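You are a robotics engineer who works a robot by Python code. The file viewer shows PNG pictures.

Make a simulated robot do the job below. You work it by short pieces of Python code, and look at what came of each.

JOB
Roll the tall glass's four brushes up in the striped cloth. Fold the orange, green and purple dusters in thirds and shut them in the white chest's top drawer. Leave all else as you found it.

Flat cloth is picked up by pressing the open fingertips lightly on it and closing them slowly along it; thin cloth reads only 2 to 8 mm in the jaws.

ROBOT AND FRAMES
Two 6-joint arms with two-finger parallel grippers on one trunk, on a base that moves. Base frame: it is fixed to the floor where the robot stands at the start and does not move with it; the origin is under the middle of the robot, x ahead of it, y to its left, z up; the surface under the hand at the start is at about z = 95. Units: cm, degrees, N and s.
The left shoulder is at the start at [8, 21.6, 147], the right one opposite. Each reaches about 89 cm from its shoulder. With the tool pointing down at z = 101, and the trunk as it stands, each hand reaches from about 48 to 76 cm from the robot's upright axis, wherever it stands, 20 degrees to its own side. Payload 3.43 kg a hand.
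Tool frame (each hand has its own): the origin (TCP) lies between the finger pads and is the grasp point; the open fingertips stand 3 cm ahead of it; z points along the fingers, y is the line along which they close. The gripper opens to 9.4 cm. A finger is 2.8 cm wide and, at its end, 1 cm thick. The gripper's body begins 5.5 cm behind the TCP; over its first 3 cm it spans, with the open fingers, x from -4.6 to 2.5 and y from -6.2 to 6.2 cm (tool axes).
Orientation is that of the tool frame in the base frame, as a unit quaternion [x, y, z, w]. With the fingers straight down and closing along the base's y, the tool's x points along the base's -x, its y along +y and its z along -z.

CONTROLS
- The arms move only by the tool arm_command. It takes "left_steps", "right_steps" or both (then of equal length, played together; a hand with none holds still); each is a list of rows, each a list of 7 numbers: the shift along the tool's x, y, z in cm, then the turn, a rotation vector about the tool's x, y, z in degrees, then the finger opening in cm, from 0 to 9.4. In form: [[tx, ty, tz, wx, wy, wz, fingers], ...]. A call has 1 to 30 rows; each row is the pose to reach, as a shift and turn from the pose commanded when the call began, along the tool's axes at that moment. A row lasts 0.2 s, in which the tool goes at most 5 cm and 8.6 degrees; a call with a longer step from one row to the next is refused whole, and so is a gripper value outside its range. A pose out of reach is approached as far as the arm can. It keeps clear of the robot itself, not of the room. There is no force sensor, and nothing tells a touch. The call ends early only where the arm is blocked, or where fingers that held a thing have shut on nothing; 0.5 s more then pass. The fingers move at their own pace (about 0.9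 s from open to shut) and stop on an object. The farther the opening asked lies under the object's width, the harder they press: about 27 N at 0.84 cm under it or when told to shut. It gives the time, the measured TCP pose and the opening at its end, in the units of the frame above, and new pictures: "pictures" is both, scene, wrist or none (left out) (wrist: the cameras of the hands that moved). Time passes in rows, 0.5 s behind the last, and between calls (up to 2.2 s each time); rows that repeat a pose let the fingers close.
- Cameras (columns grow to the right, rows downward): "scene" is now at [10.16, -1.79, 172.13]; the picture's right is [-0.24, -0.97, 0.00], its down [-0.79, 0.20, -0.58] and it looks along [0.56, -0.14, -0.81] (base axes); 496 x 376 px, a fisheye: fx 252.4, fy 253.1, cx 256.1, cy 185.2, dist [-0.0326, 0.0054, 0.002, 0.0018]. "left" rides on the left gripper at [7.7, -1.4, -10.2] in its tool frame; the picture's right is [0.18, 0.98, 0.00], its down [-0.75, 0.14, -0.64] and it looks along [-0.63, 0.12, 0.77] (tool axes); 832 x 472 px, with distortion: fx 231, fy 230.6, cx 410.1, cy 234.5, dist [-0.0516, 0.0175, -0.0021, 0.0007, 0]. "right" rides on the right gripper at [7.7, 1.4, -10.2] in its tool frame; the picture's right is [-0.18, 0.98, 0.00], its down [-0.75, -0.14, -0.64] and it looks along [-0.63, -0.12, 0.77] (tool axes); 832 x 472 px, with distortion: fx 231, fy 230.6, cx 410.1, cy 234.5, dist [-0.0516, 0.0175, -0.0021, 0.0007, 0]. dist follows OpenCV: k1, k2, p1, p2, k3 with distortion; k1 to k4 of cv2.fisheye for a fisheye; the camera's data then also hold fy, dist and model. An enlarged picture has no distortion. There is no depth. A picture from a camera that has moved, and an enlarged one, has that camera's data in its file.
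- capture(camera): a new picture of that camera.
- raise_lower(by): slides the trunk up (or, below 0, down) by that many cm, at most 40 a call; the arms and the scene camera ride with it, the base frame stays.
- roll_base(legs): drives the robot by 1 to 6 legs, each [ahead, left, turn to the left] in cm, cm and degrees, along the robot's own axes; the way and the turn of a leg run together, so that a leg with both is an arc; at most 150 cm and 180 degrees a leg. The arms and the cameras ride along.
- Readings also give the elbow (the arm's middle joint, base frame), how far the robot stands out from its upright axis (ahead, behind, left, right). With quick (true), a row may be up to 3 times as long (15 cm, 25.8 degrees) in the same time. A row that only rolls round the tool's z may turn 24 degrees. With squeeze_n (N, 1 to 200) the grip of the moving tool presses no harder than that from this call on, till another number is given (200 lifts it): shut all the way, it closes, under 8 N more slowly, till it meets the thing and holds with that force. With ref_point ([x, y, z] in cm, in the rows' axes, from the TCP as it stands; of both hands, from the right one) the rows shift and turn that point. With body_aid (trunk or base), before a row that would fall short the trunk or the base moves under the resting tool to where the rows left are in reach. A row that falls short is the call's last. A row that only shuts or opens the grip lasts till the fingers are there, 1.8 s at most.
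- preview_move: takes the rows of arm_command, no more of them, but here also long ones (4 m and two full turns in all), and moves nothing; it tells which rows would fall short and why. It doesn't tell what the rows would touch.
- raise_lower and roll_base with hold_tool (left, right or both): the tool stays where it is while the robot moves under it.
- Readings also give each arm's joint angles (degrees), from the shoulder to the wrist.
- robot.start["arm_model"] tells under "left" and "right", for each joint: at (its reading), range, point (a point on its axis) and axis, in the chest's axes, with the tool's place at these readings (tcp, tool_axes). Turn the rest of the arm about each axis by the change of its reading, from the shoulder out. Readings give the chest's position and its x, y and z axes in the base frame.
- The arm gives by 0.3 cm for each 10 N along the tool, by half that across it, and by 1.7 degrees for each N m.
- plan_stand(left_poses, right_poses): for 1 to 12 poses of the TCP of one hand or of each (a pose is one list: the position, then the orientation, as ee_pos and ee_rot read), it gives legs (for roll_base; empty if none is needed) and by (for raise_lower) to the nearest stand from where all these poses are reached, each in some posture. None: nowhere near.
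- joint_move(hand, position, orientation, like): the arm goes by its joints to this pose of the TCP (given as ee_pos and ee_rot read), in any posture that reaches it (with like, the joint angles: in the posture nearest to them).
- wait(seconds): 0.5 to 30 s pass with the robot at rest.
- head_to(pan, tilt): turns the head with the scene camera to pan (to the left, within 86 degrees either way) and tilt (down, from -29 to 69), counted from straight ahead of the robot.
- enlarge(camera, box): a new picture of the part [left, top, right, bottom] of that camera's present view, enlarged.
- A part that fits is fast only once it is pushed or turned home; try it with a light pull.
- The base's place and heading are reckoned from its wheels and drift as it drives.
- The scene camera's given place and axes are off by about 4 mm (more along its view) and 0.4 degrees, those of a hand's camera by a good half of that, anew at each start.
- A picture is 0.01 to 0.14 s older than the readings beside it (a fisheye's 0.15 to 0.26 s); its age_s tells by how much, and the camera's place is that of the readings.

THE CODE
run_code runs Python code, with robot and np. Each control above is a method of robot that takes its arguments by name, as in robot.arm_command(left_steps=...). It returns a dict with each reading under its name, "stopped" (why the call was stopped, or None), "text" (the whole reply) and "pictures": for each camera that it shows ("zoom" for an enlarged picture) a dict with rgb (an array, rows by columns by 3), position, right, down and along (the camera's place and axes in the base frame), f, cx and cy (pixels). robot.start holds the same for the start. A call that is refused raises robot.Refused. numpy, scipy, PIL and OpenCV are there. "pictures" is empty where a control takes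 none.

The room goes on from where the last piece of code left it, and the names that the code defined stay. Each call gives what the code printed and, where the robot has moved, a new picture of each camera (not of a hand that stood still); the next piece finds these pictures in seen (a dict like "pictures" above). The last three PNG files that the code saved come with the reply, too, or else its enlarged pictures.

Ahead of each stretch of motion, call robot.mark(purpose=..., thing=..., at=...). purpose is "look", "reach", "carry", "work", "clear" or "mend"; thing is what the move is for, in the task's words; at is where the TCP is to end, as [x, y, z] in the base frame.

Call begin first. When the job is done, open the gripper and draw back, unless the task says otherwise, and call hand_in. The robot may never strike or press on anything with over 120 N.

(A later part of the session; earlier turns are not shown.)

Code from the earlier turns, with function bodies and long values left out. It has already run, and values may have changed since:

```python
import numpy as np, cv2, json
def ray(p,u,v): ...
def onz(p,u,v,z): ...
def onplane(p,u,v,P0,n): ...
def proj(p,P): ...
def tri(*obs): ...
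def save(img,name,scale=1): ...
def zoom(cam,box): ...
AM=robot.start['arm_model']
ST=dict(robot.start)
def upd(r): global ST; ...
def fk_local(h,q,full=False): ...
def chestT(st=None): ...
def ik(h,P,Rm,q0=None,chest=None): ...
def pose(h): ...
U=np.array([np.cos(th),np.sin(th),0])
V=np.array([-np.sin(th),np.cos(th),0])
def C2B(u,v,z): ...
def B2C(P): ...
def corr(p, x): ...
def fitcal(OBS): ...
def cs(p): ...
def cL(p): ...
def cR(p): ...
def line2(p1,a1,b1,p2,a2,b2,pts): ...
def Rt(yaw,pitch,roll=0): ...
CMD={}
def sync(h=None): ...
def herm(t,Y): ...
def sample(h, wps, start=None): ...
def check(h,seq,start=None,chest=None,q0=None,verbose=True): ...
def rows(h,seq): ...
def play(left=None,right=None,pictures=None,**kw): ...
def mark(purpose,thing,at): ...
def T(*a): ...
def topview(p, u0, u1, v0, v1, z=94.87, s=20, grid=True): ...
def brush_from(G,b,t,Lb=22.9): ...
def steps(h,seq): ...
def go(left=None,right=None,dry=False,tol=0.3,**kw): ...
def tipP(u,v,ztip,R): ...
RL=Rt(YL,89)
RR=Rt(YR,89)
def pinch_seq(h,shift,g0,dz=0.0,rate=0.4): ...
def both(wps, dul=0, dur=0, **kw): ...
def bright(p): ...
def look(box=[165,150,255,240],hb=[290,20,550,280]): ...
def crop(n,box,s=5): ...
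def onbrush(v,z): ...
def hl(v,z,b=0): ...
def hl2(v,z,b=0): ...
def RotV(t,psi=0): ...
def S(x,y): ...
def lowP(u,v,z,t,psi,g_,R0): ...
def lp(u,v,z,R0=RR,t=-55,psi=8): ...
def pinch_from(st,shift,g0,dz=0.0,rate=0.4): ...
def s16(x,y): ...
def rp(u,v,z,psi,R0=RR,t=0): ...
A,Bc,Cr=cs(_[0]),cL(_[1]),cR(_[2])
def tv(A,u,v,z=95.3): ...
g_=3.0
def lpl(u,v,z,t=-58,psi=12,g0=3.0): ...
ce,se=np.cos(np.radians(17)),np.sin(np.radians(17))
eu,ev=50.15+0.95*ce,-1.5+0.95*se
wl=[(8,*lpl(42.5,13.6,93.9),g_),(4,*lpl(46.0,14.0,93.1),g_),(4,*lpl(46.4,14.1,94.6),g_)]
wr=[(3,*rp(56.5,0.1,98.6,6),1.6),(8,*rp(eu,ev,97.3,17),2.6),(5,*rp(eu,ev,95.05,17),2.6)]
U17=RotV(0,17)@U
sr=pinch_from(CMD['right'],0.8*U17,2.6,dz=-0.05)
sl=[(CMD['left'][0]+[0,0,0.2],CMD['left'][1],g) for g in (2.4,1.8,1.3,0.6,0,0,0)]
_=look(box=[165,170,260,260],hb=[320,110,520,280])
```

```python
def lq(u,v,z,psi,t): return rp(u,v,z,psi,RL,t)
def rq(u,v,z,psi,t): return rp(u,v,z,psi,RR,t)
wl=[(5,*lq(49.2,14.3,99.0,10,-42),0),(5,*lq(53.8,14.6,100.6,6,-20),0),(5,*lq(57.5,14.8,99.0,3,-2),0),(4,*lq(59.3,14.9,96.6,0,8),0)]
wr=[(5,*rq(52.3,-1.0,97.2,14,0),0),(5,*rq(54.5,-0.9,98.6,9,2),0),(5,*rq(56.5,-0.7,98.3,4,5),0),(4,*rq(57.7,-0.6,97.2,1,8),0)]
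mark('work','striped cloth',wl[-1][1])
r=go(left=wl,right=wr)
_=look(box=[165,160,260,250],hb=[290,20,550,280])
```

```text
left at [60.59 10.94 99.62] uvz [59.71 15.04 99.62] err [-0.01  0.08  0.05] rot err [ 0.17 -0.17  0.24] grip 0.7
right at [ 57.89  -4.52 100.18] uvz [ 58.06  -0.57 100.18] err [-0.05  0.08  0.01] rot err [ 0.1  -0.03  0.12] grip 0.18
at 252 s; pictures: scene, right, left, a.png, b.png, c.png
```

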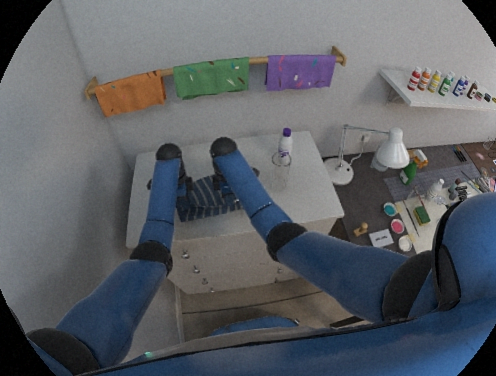

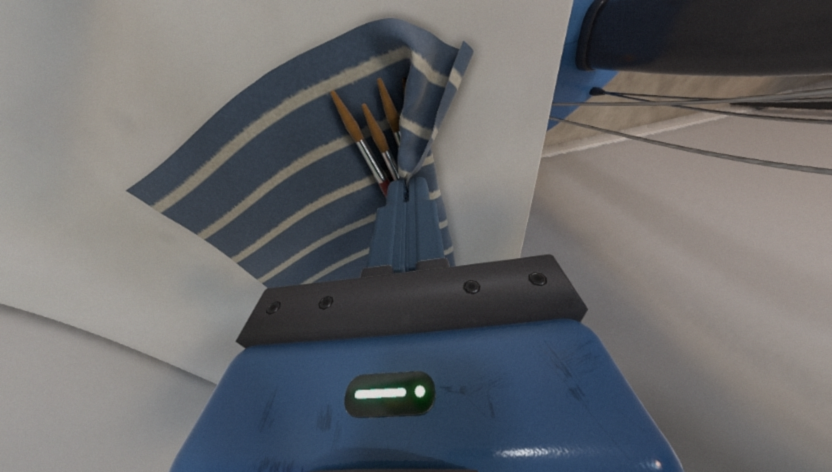

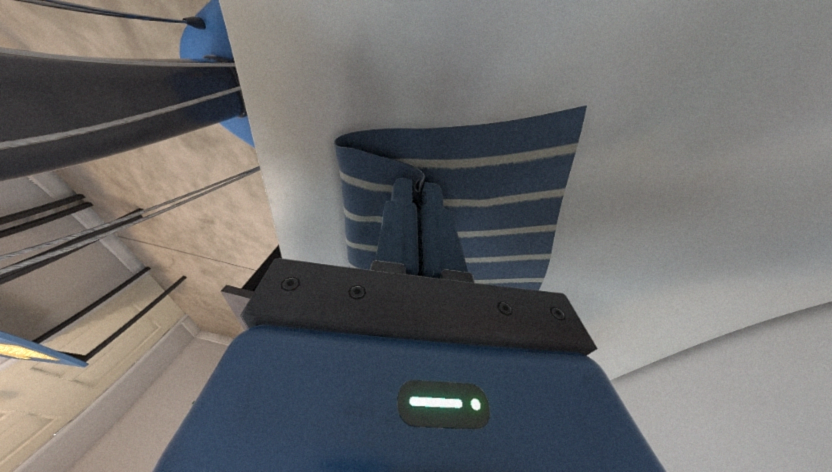

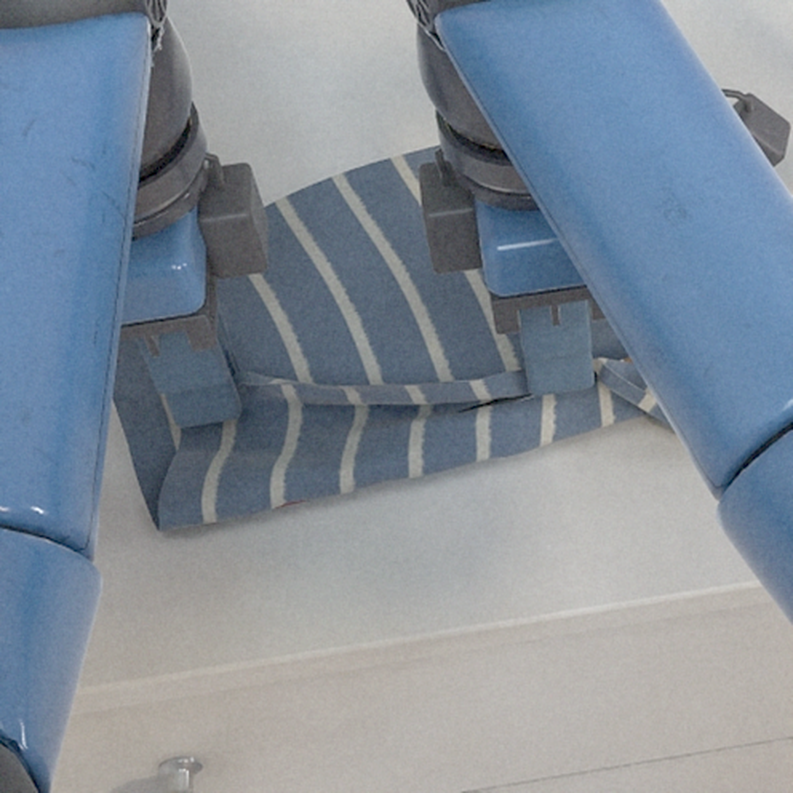

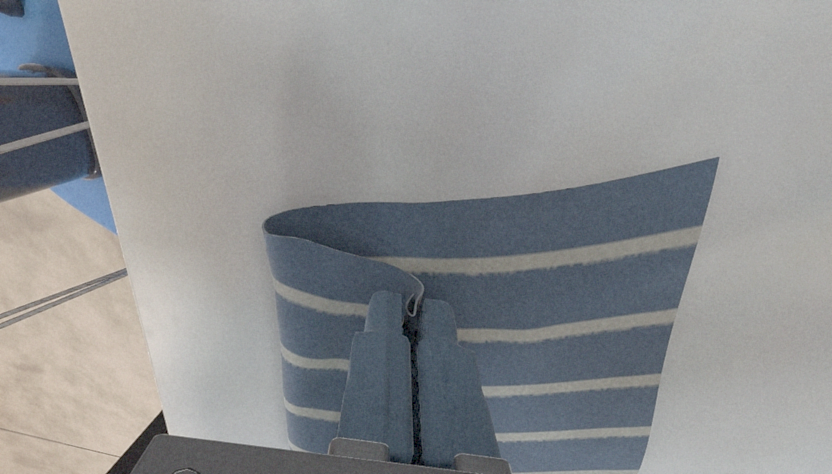

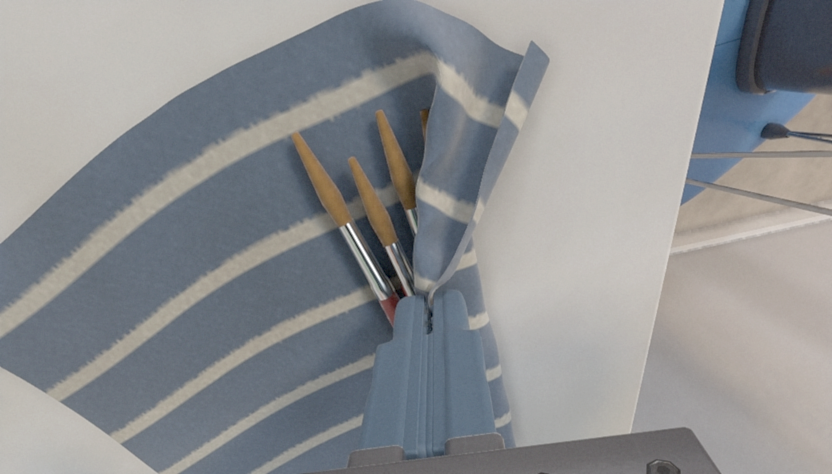

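```python
A,Bc,Cr=cs(_[0]),cL(_[1]),cR(_[2])
save(topview(A,48,78,-12,24,z=95.3,s=24),'a.png')
rr=robot.capture(camera='right')['pictures']['right'];save(topview(cR(rr),48,78,-14,6,z=95.3,s=24),'b.png')
rr=robot.capture(camera='left')['pictures']['left'];save(topview(cL(rr),48,78,6,26,z=95.2,s=24),'c.png')
```

```text
at 252 s; pictures: a.png, b.png, c.png
```

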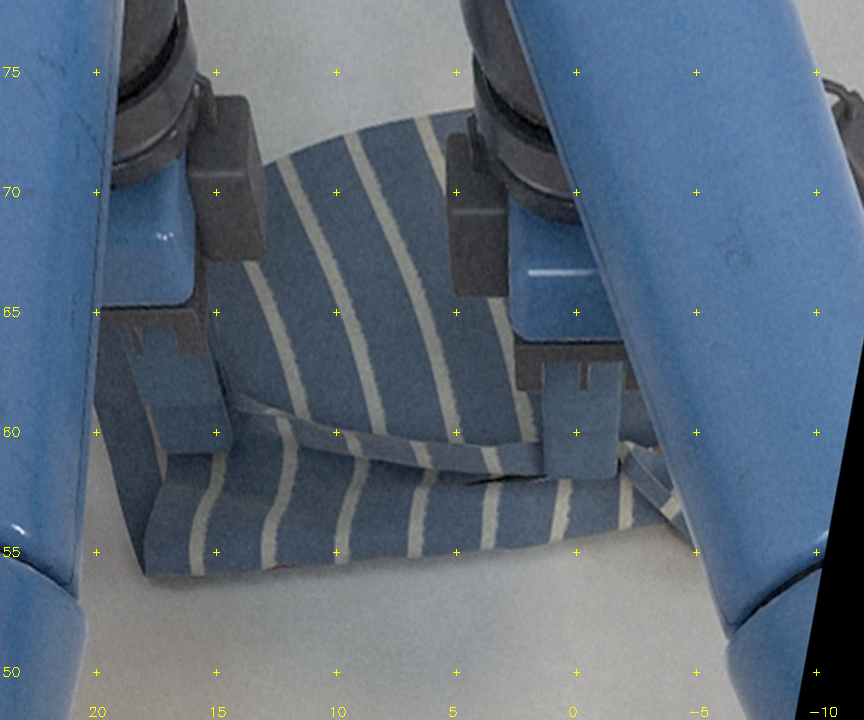

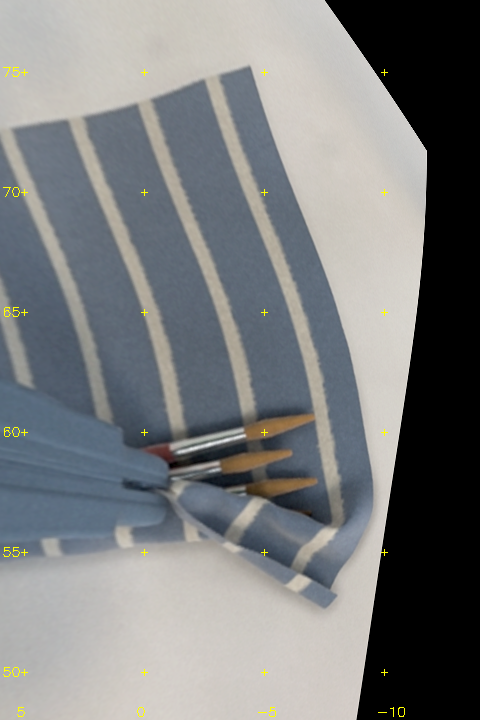

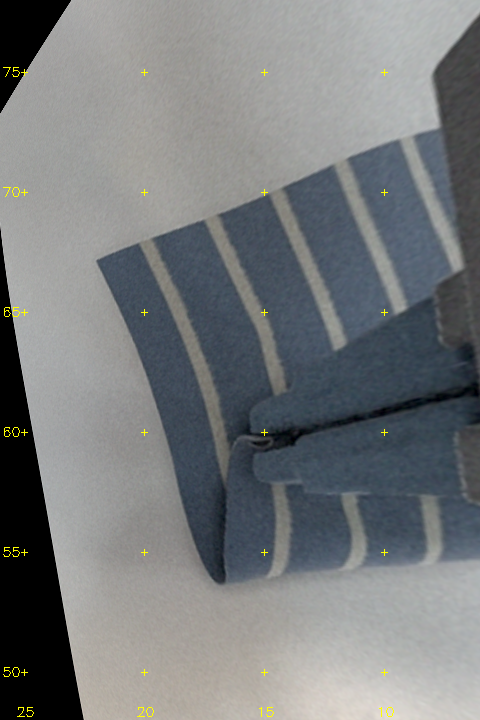

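```python
wl=[(2,*lq(59.6,14.9,95.9,0,8),0),(1,None,None,1.9),(3,*lq(61.3,15,95.8,0,8),1.9),(5,*lq(61.0,13.5,100.5,10,0),2.6)]
wr=[(2,*rq(58.0,-0.6,96.9,1,8),0),(1,None,None,1.6),(3,*rq(59.0,-0.5,96.9,1,8),1.6),(5,*rq(62,-1.5,100.5,10,0),2.6)]
mark('clear','striped cloth',wl[-1][1])
r=go(left=wl,right=wr)
# wires and column of the robot, from my two hand cameras
print(ST['stands out'],ST['robot x, y, heading'])
a=zoom('scene',[165,160,260,250]);save(topview(cs(a),48,78,-12,24,z=95.3,s=24),'a.png')
```

```text
left at [ 61.74   9.42 103.49] uvz [ 60.96  13.6  103.49] err [-0.03  0.05 -0.01] rot err [-0.06  0.13 -0.19] grip 2.48
right at [ 61.69  -5.67 103.49] uvz [ 61.93  -1.46 103.49] err [-0.07  0.1  -0.01] rot err [-0.26 -0.15  0.06] grip 2.66
[67.0, 33.0, 30.0, 30.0] [-0.0, 0.09, 0.3]
at 256 s; pictures: scene, right, left, a.png
```

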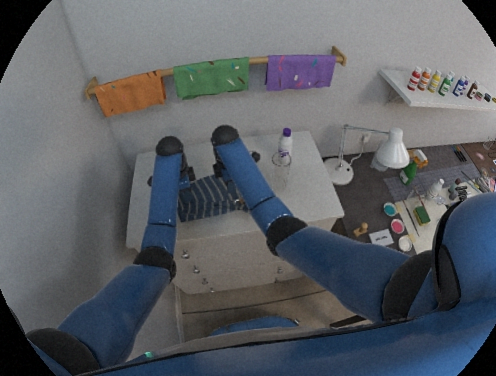

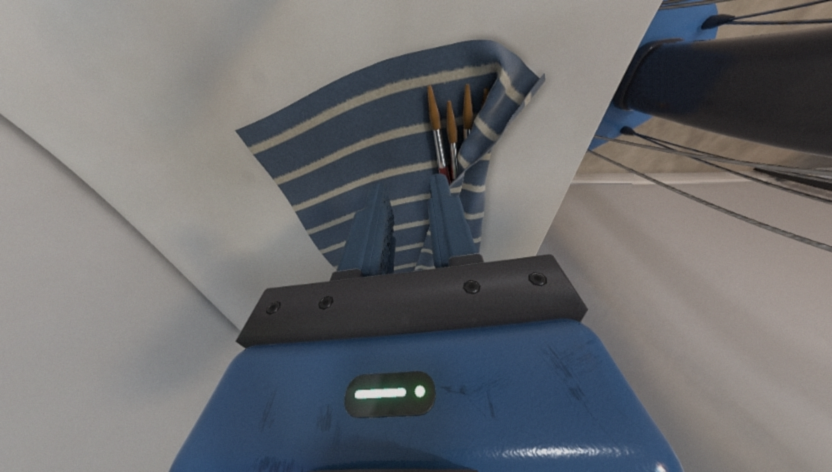

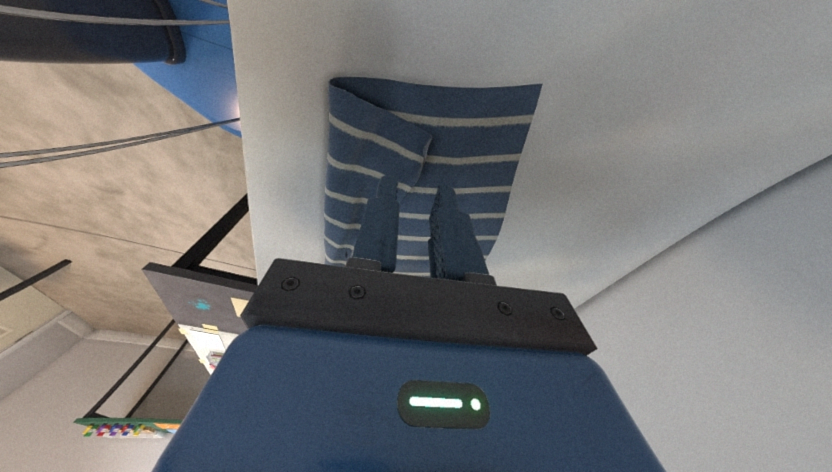

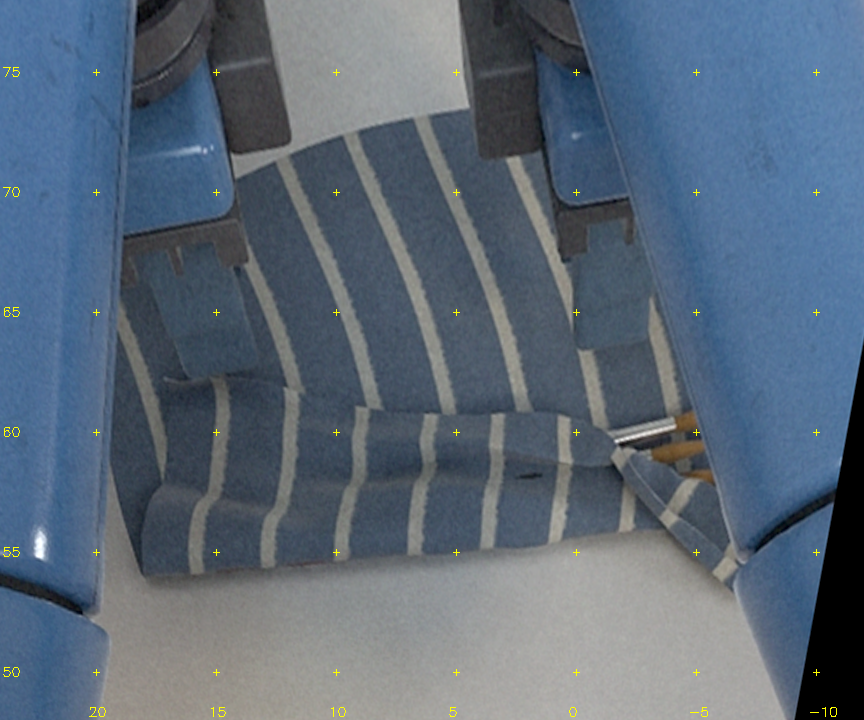

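```python
mark('reach','striped cloth',C2B(70,14,103.5))
r=upd(robot.roll_base(legs=[[9.3,4.4,-4.2]]));print(r['text']);sync()
a=zoom('scene',[150,165,290,290]);save(topview(cs(a),44,95,-30,42,z=94.8,s=14),'a.png')
```

```text
t: 258.1
left_ee_pos: [71.63, 9.58, 103.41]
left_ee_rot: [0.693, 0.721, -0.007, 0.005]
left_grip_width: 2.48
left_joint angles: [-12.4, 34.1, 0.0, 71.4, 1.0, -105.3, -71.4]
left_elbow: [41.2, 18.7, 119.1]
right_ee_pos: [70.62, -5.56, 103.4]
right_ee_rot: [0.722, -0.692, -0.007, -0.004]
right_grip_width: 2.66
right_joint angles: [-16.1, 36.0, 0.0, 68.1, 1.0, -104.1, -79.8]
right_elbow: [39.6, -12.6, 119.9]
trunk travel left (down, up): [-80.1, 3.9]
robot x, y, heading: [9.17, 4.19, -3.7]
stands out: [67.0, 40.0, 34.0, 34.0]
chest position: [9.47, 4.24, 146.98]
chest axes: [[0.9978, -0.0657, -0.0013], [0.0657, 0.9978, -0.0003], [0.0013, 0.0002, 1.0]]
head pan, tilt: [-14.1, 54.4]
at 258 s; pictures: scene, right, left, a.png
```

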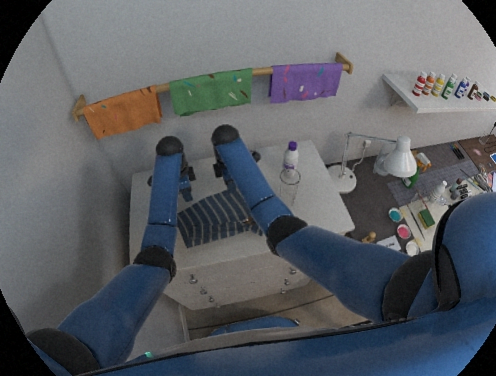

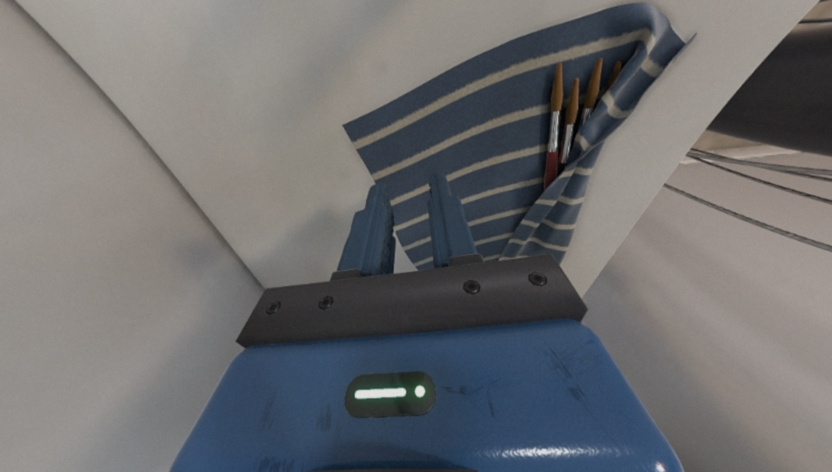

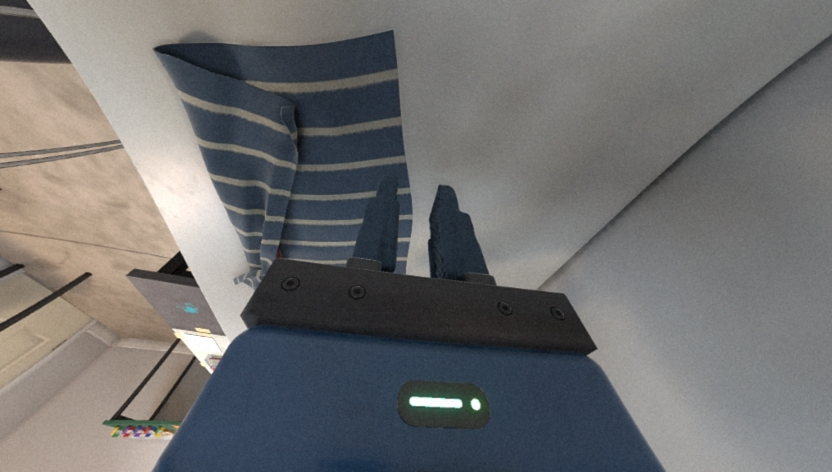

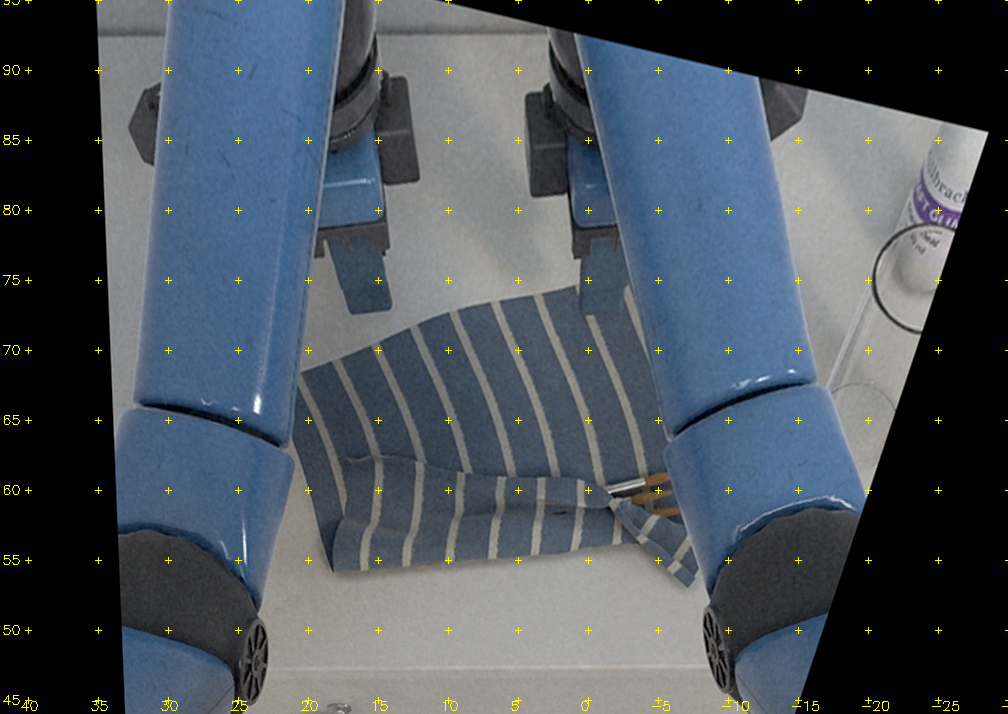

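```python
import inspect
a,b,c_=look()
for n,p in (('s',a),('l',b),('r',c_)): print(n,p['position'],p['f'],p['rgb'].shape)
```

```text
s [ 19.49   1.8  172.11] 1298.0 (496, 496, 3)
l [ 69.89  17.39 113.42] 407.6 (474, 832, 3)
r [ 69.54 -13.39 113.53] 407.2 (474, 832, 3)
at 258 s; pictures: a.png, b.png, c.png
```

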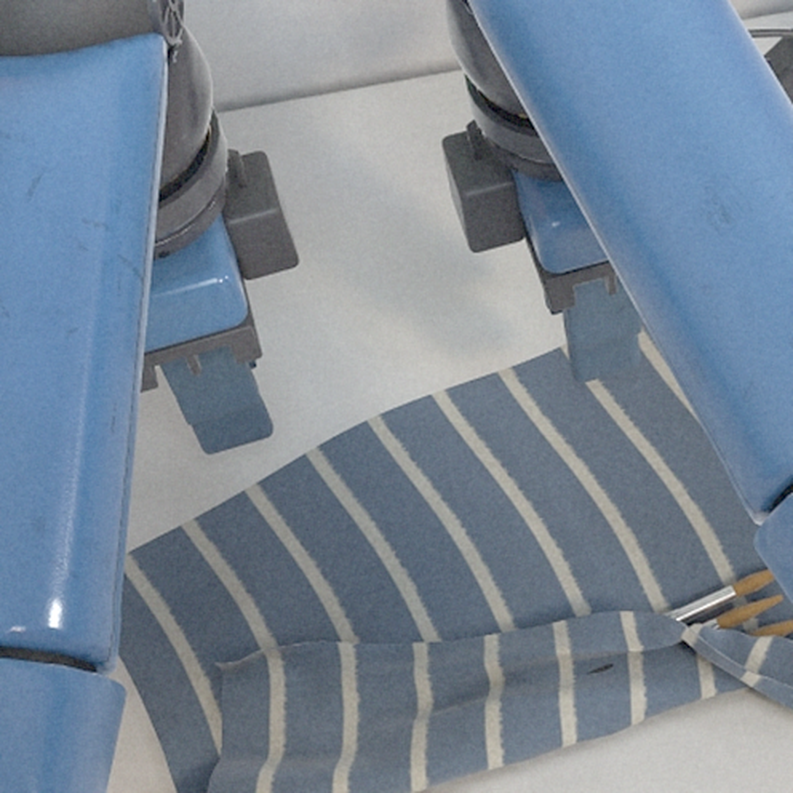

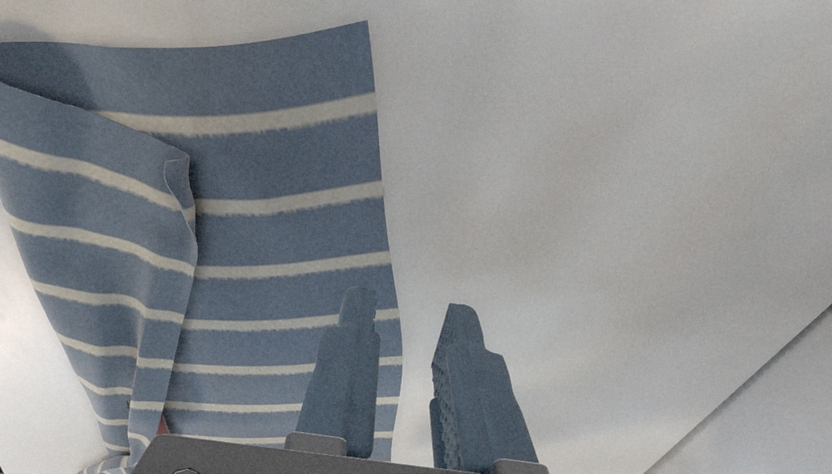

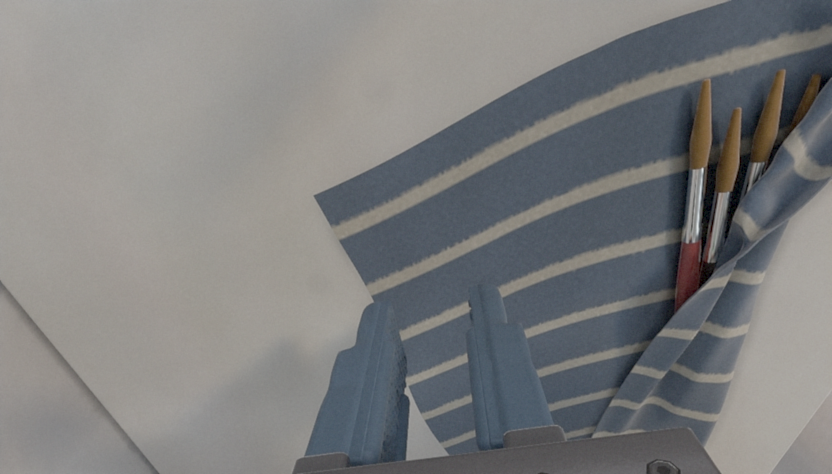

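```python
pl=robot.capture(camera='left')['pictures']['left'];pr=robot.capture(camera='right')['pictures']['right']
s_=zoom('scene',[140,130,300,290])
save(topview(cs(s_),45,82,-18,30,s=20),'a.png')
save(topview(cL(pl),45,82,-18,30,s=20),'b.png')
save(topview(cR(pr),45,82,-18,30,s=20),'c.png')
```

```text
at 258 s; pictures: a.png, b.png, c.png
```

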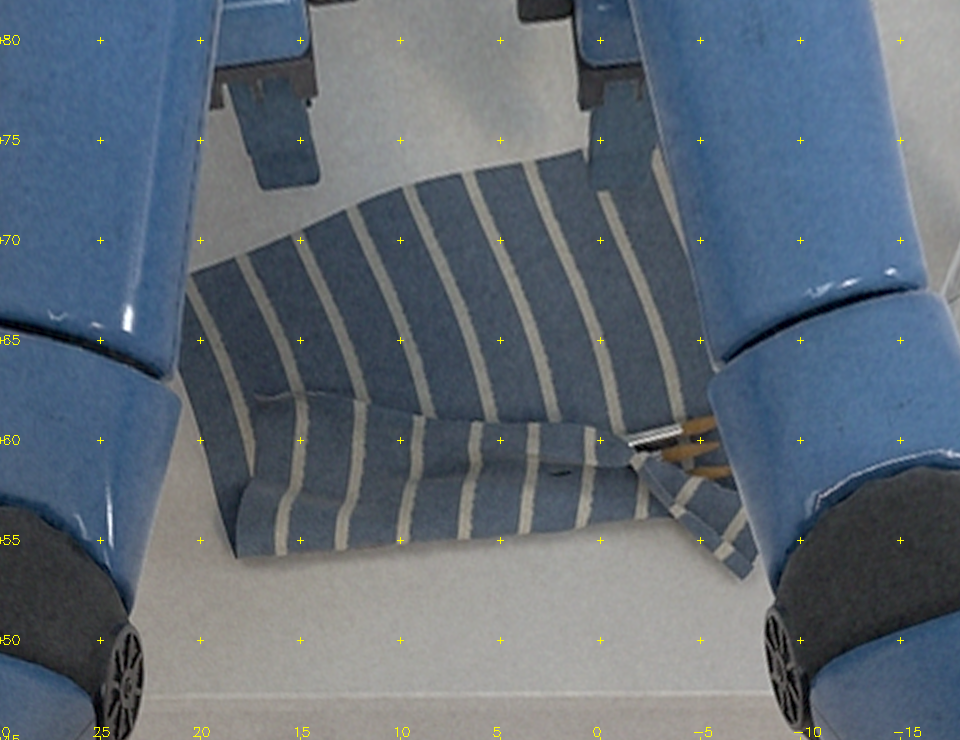

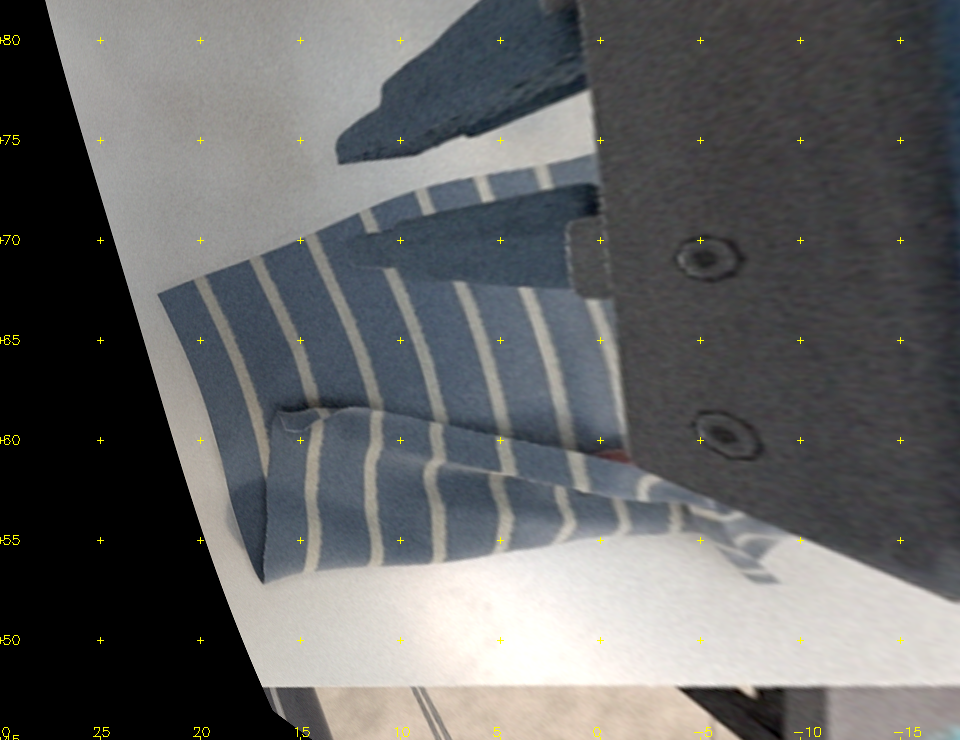

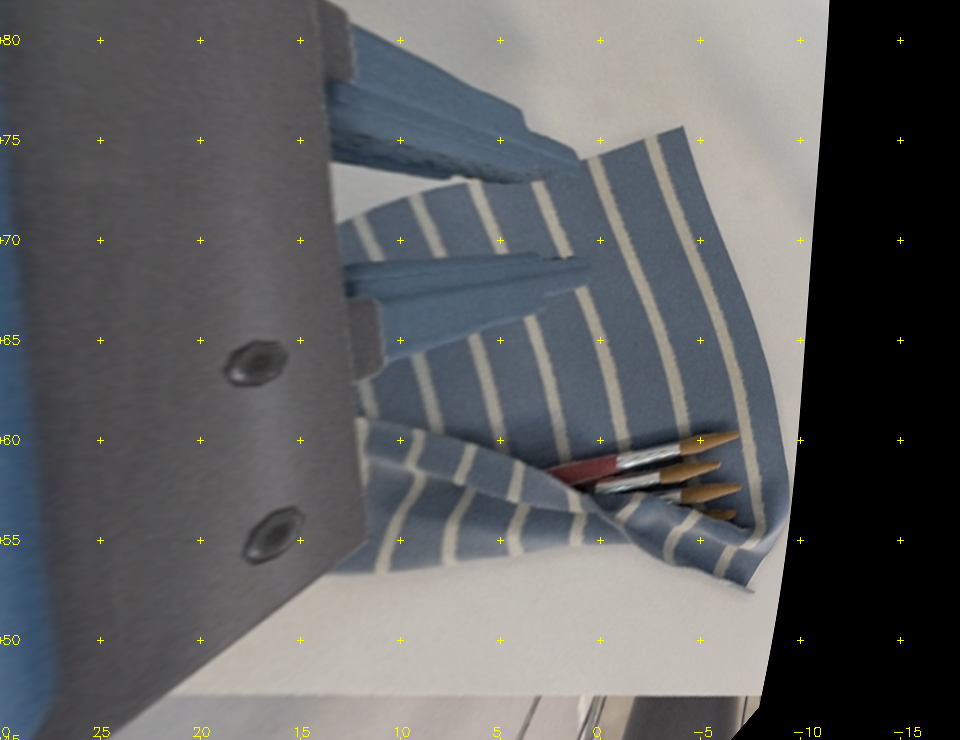

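```python
def nvec(psi): return np.cos(np.radians(psi))*U+np.sin(np.radians(psi))*V
for t in (-30,-15,0,15,30):
    out=[]
    for h,f,(u,v) in (('left',lq,(49,14.5)),('right',rq,(49.5,-5.5))):
        q,e=ik(h,*f(u,v,96.3,0,t));out.append((round(e,2),q.round()))
    print(t,out)
print(AM['left']['range'])
print(ST['left_joint angles'],ST['right_joint angles'])
print({k:v for k,v in ST.items() if k not in('text',)})
```

```text
-30 [(0.0, array([-30., -19.,   0., 125., -14., -79., -61.])), (0.0, array([-27., -19.,   0., 125., -13., -79., -63.]))]
-15 [(0.0, array([-24., -10.,   0., 122.,  -5., -98., -67.])), (0.0, array([-22., -10.,   0., 122.,  -5., -97., -69.]))]
0 [(0.0, array([ -20.,   -1.,    0.,  114.,    1., -113.,  -70.])), (0.0, array([ -18.,   -0.,    0.,  114.,    1., -113.,  -71.]))]
15 [(3.19, array([ -17.,    4.,    0.,  104.,    6., -115.,  -70.])), (3.21, array([ -16.,    4.,    0.,  104.,    6., -115.,  -72.]))]
30 [(6.66, array([ -15.,   10.,    0.,   90.,   11., -115.,  -70.])), (6.7, array([ -13.,   10.,    0.,   90.,   11., -115.,  -71.]))]
[[-107.0, 107.0], [-66.0, 124.0], [0.0, 0.0], [2.0, 147.0], [-164.0, 164.0], [-115.0, 115.0], [-172.0, 172.0]]
[-12.4, 34.1, 0.0, 71.4, 1.0, -105.3, -71.4] [-16.1, 36.0, 0.0, 68.1, 1.0, -104.1, -79.8]
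{'stopped': None, 't': 258.1, 'left_ee_pos': [71.63, 9.58, 103.41], 'left_ee_rot': [0.693, 0.721, -0.007, 0.005], 'left_grip_width': 2.48, 'left_joint angles': [-12.4, 34.1, 0.0, 71.4, 1.0, -105.3, -71.4], 'left_elbow': [41.2, 18.7, 119.1], 'right_ee_pos': [70.62, -5.56, 103.4], 'right_ee_rot': [0.722, -0.692, -0.007, -0.004], 'right_grip_width': 2.66, 'right_joint angles': [-16.1, 36.0, 0.0, 68.1, 1.0, -104.1, -79.8], 'right_elbow': [39.6, -12.6, 119.9], 'trunk travel left (down, up)': [-80.1, 3.9], 'robot x, y, heading': [9.17, 4.19, -3.7], 'stands out': [67.0, 40.0, 34.0, 34.0], 'chest position': [9.47, 4.24, 146.98], 'chest axes': [[0.9978, -0.0657, -0.0013], [0.0657, 0.9978, -0.0003], [0.0013, 0.0002, 1.0]], 'head pan, tilt': [-14.1, 54.4], 'pictures': {'scene': {'position': array([ 10.16,  -1.79, 172.13]), 'right': array([-0.24, -0.97,  0.  ]), 'down': array([-0.79,  0.2 , -0.58]), 'along': array([ 0.56, -0.14, -0.81]), 'f': 252.4, 'cx': 256.1, 'cy': 185.2, 'fy': 253.1, 'dist': array([-0.03,  0.01,  0.  ,  0.  ]), 'model': 'fisheye', 'age_s': 0.212, 'rgb': array([[[0, 4, 1],
        [0, 0, 0],
        [0, 0, 0],
        ...,
        [0, 0, 0],
        [0, 0, 0],
        [0, 3, 0]],

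       [[0, 0, 0],
        [0, 0, 0],
        [0, 0, 0],
        ...,
        [0, 0, 0],
        [0, 0, 2],
        [2, 3, 5]],

       [[0, 0, 0],
        [0, 0, 0],
        [0, 0, 1],
        ...,
        [0, 0, 0],
        [2, 4, 5],
        [4, 4, 8]],

       ...,

       [[0, 0, 0],
        [0, 0, 1],
        [3, 3, 4],
        ...,
        [3, 4, 2],
        [2, 2, 3],
        [1, 0, 1]],

       [[0, 0, 0],
        [0, 0, 0],
        [0, 0, 0],
        ...,
        [0, 3, 1],
        [0, 1, 0],
        [3, 1, 2]],

       [[0, 1, 0],
        [0, 0, 0],
        [0, 0, 0],
        ...,
        [0, 0, 0],
        [0, 0, 0],
        [3, 4, 1]]], shape=(376, 496, 3), dtype=uint8)}, 'right': {'position': array([ 36.21, -28.48, 110.22]), 'right': array([ 0.18,  0.98, -0.  ]), 'down': array([ 0.75, -0.14,  0.64]), 'along': array([ 0.63, -0.12, -0.77]), 'f': 231.0, 'cx': 410.1, 'cy': 234.5, 'fy': 230.6, 'dist': array([-0.05,  0.02, -0.  ,  0.  ,  0.  ]), 'model': 'radial', 'age_s': 0.092, 'rgb': array([[[110, 101, 104],
        [110, 105, 105],
        [110, 105, 105],
        ...,
        [118, 111, 106],
        [119, 112, 107],
        [117, 110, 106]],

       [[110, 103, 105],
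        [109, 103, 103],
        [109, 103, 102],
        ...,
        [118, 110, 107],
        [117, 109, 106],
        [116, 109, 105]],

       [[108, 103, 103],
        [109, 103, 103],
        [109, 103, 104],
        ...,
        [116, 108, 104],
        [116, 108, 105],
        [115, 108, 104]],

       ...,

       [[138, 140, 140],
        [138, 139, 140],
        [137, 139, 140],
        ...,
        [146, 143, 141],
        [145, 142, 140],
        [145, 142, 140]],

       [[137, 139, 139],
        [137, 138, 138],
        [135, 137, 137],
        ...,
        [146, 143, 141],
        [147, 144, 141],
        [145, 143, 141]],

       [[139, 140, 140],
        [138, 139, 139],
        [136, 137, 137],
        ...,
        [147, 143, 141],
        [146, 144, 141],
        [145, 143, 140]]], shape=(472, 832, 3), dtype=uint8)}, 'left': {'position': array([ 45.08,   4.96, 110.11]), 'right': array([-0.19,  0.98, -0.  ]), 'down': array([0.75, 0.14, 0.64]), 'along': array([ 0.63,  0.12, -0.77]), 'f': 231.0, 'cx': 410.1, 'cy': 234.5, 'fy': 230.6, 'dist': array([-0.05,  0.02, -0.  ,  0.  ,  0.  ]), 'model': 'radial', 'age_s': 0.104, 'rgb': array([[[140, 145, 146],
        [142, 143, 145],
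        [137, 138, 140],
        ...,
        [133, 128, 128],
        [134, 127, 125],
        [130, 125, 121]],

       [[141, 142, 144],
        [138, 138, 142],
        [137, 138, 140],
        ...,
        [133, 129, 128],
        [129, 127, 122],
        [128, 125, 124]],

       [[141, 144, 145],
        [140, 144, 146],
        [143, 145, 147],
        ...,
        [132, 127, 126],
        [131, 126, 124],
        [131, 128, 126]],

       ...,

       [[203, 203, 198],
        [202, 201, 197],
        [203, 201, 197],
        ...,
        [120, 122, 127],
        [124, 124, 131],
        [125, 126, 131]],

       [[202, 200, 196],
        [203, 201, 198],
        [205, 203, 199],
        ...,
        [123, 123, 127],
        [124, 127, 129],
        [122, 126, 130]],

       [[208, 205, 201],
        [208, 202, 202],
        [212, 207, 204],
        ...,
        [122, 122, 125],
        [121, 125, 127],
        [120, 128, 133]]], shape=(472, 832, 3), dtype=uint8)}}, 'arm_model': {'left': {'at': [-18.72, 20.09, 0.0, 87.86, 0.0, -107.97, 18.71], 'range': [[-107.0, 107.0], [-66.0, 124.0], [0.0, 0.0], [2.0, 147.0], [-164.0, 164.0], [-115.0, 115.0], [-172.0, 172.0]], 'point': [[7.97, 21.57, 10.21], [7.97, 21.57, 0.02], [11.51, 20.37, -10.19], [23.06, 16.46, -32.74], [33.29, 12.99, -33.13], [52.75, 6.4, -26.47], [52.75, 6.4, -33.47]], 'axis': [[-0.0002, 0.0001, 1.0], [-0.321, -0.9471, 0.0], [0.0, 0.0, 0.0], [-0.321, -0.9471, 0.0], [-0.9009, 0.3053, -0.3083], [-0.321, -0.9471, 0.0], [0.0002, 0.0, 1.0]], 'slides': [False, False, False, False, False, False, False], 'tcp': [52.75, 6.4, -46.97], 'tool_axes': [[-1.0, 0.0001, 0.0002], [0.0001, 1.0, 0.0], [-0.0002, 0.0, -1.0]]}, 'right': {'at': [13.2, 4.12, 0.0, 109.63, 0.0, -113.68, -13.15], 'range': [[-107.0, 107.0], [-66.0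, 124.0], [0.0, 0.0], [2.0, 147.0], [-164.0, 164.0], [-115.0, 115.0], [-172.0, 172.0]], 'point': [[7.97, -21.56, 10.21], [7.97, -21.56, 0.02], [8.73, -21.73, -10.82], [14.11, -22.99, -35.86], [24.61, -25.46, -35.15], [43.85, -29.97, -26.45], [43.86, -29.97, -33.45]], 'axis': [[0.0002, -0.0001, -1.0], [-0.2283, -0.9736, 0.0], [0.0, 0.0, 0.0], [-0.2283, -0.9736, 0.0], [0.8911, -0.209, 0.4029], [-0.2283, -0.9736, 0.0001], [0.0014, -0.0004, -1.0]], 'slides': [False, False, False, False, False, False, False], 'tcp': [43.88, -29.98, -46.95], 'tool_axes': [[-1.0, 0.0009, -0.0014], [0.0009, 1.0, -0.0004], [0.0014, -0.0004, -1.0]]}}, "left joints allow a turn about the tool's z of": [100.0, -240.0], 'taken': '', "right joints allow a turn about the tool's z of": [250.0, -90.0]}
at 258 s; pictures: none, as the robot has not moved
```

```python
def edgepose(h,u,v,psi,z,gap=0.4,g_=2.6,sgn=1,t=0):
    # edge point (u,v); sgn=+1: the cloth lies on the robot's side of the edge
    d=sgn*(gap-g_/2);a=np.radians(psi)
    return (lq if h=='left' else rq)(u+d*np.cos(a),v+d*np.sin(a),z,psi,t)
EL=(68.7,18.5,21.0);ER=(74.75,-1.2,18.4)
PL,RL_=edgepose('left',*EL,95.9);PR,RR_=edgepose('right',*ER,95.9)
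mark('reach','striped cloth',PR)
r=go(left=[(3,PL+[0,0,1.8],RL_,2.6),(2,PL,RL_,2.6)],right=[(3,PR+[0,0,1.8],RR_,2.6),(2,PR,RR_,2.6)])
a,b,c_=look(hb=[330,90,490,240])
```

```text
left at [68.8  13.56 98.98] uvz [67.72 18.21 98.98] err [-0.12 -0.01  0.08] rot err [-0.01  0.15 -0.27] grip 2.48
right at [73.55 -6.6  98.99] uvz [73.83 -1.58 98.99] err [-0.09 -0.04  0.09] rot err [ 0.09 -0.2  -0.21] grip 2.66
at 260 s; pictures: scene, right, left, a.png, b.png, c.png
```

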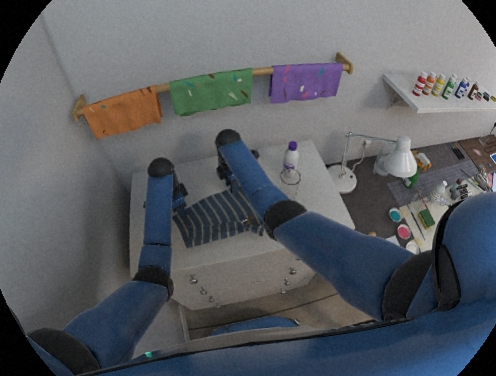

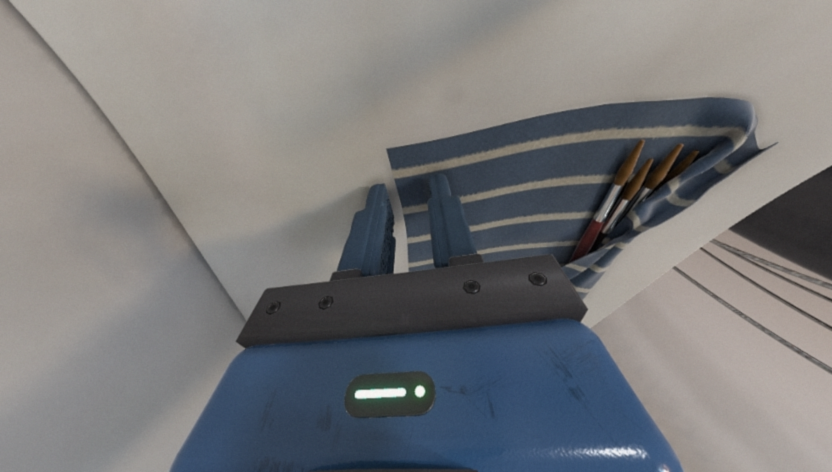

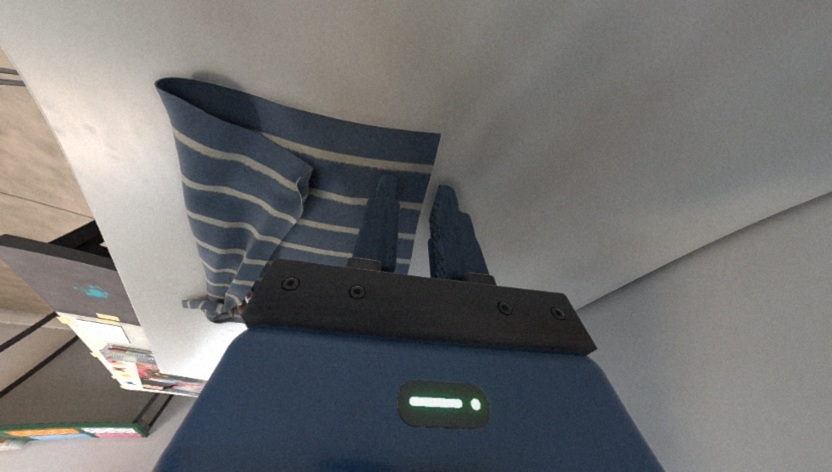

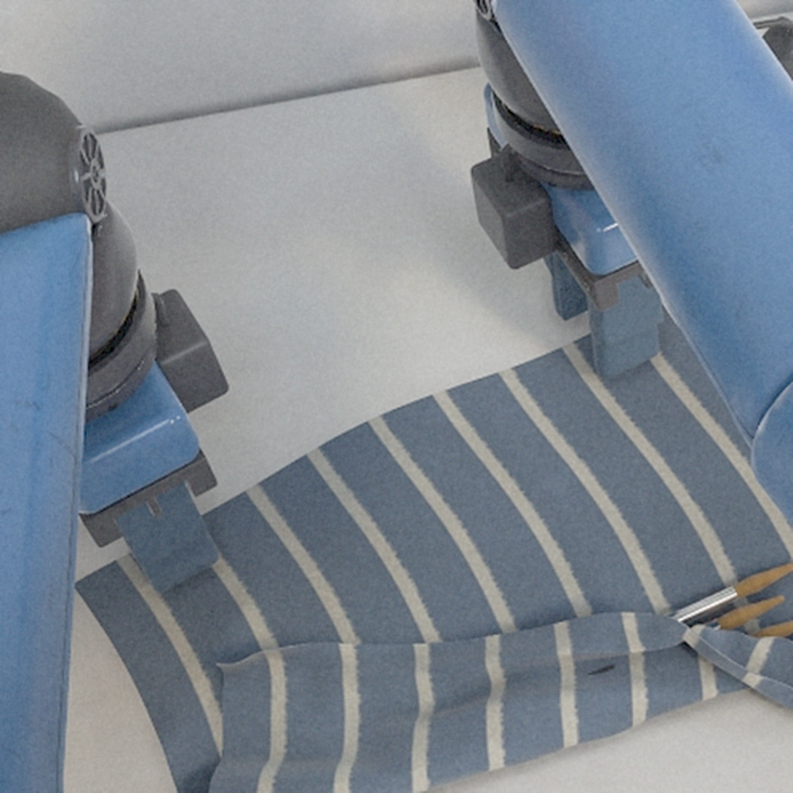

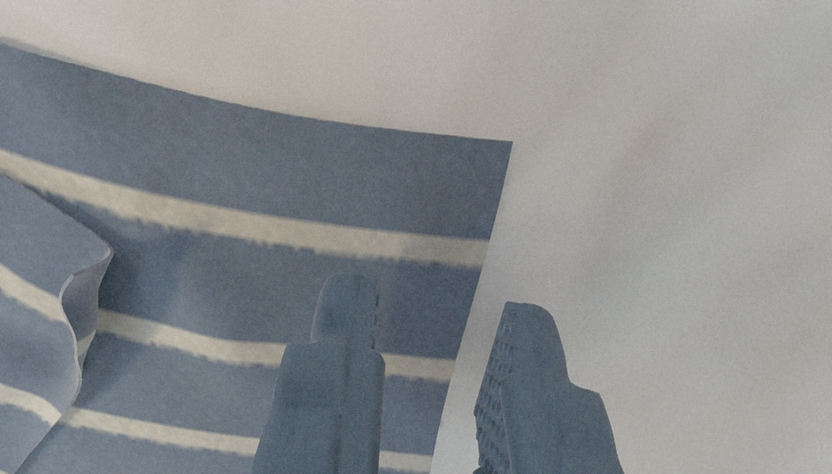

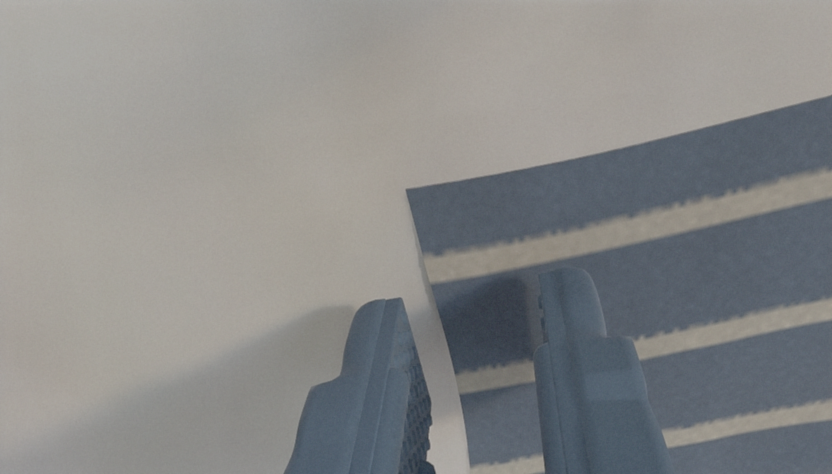

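```python
mark('work','striped cloth',PR-[0,0,0.85])
seq={}
for h,P_,R_,psi in (('left',PL,RL_,21),('right',PR,RR_,18.4)):
    st=(P_-[0,0,0.88],R_,2.6)
    seq[h]=[(P_-[0,0,0.6],R_,2.6),st,st]+pinch_from(st,-0.8*nvec(psi),2.6)
r=play(**seq)
a,b,c_=look(hb=[330,90,490,240])
```

```text
left at [67.96 13.29 98.14] uvz [66.9  17.88 98.14] err [-0.08 -0.01  0.12] rot err [-0.02 -0.27 -0.43] grip 0.18
right at [72.65 -6.81 98.16] uvz [72.94 -1.85 98.16] err [-0.1  -0.02  0.14] rot err [ 0.14  0.06 -0.21] grip 0.18
at 262 s; pictures: scene, right, left, a.png, b.png, c.png
```

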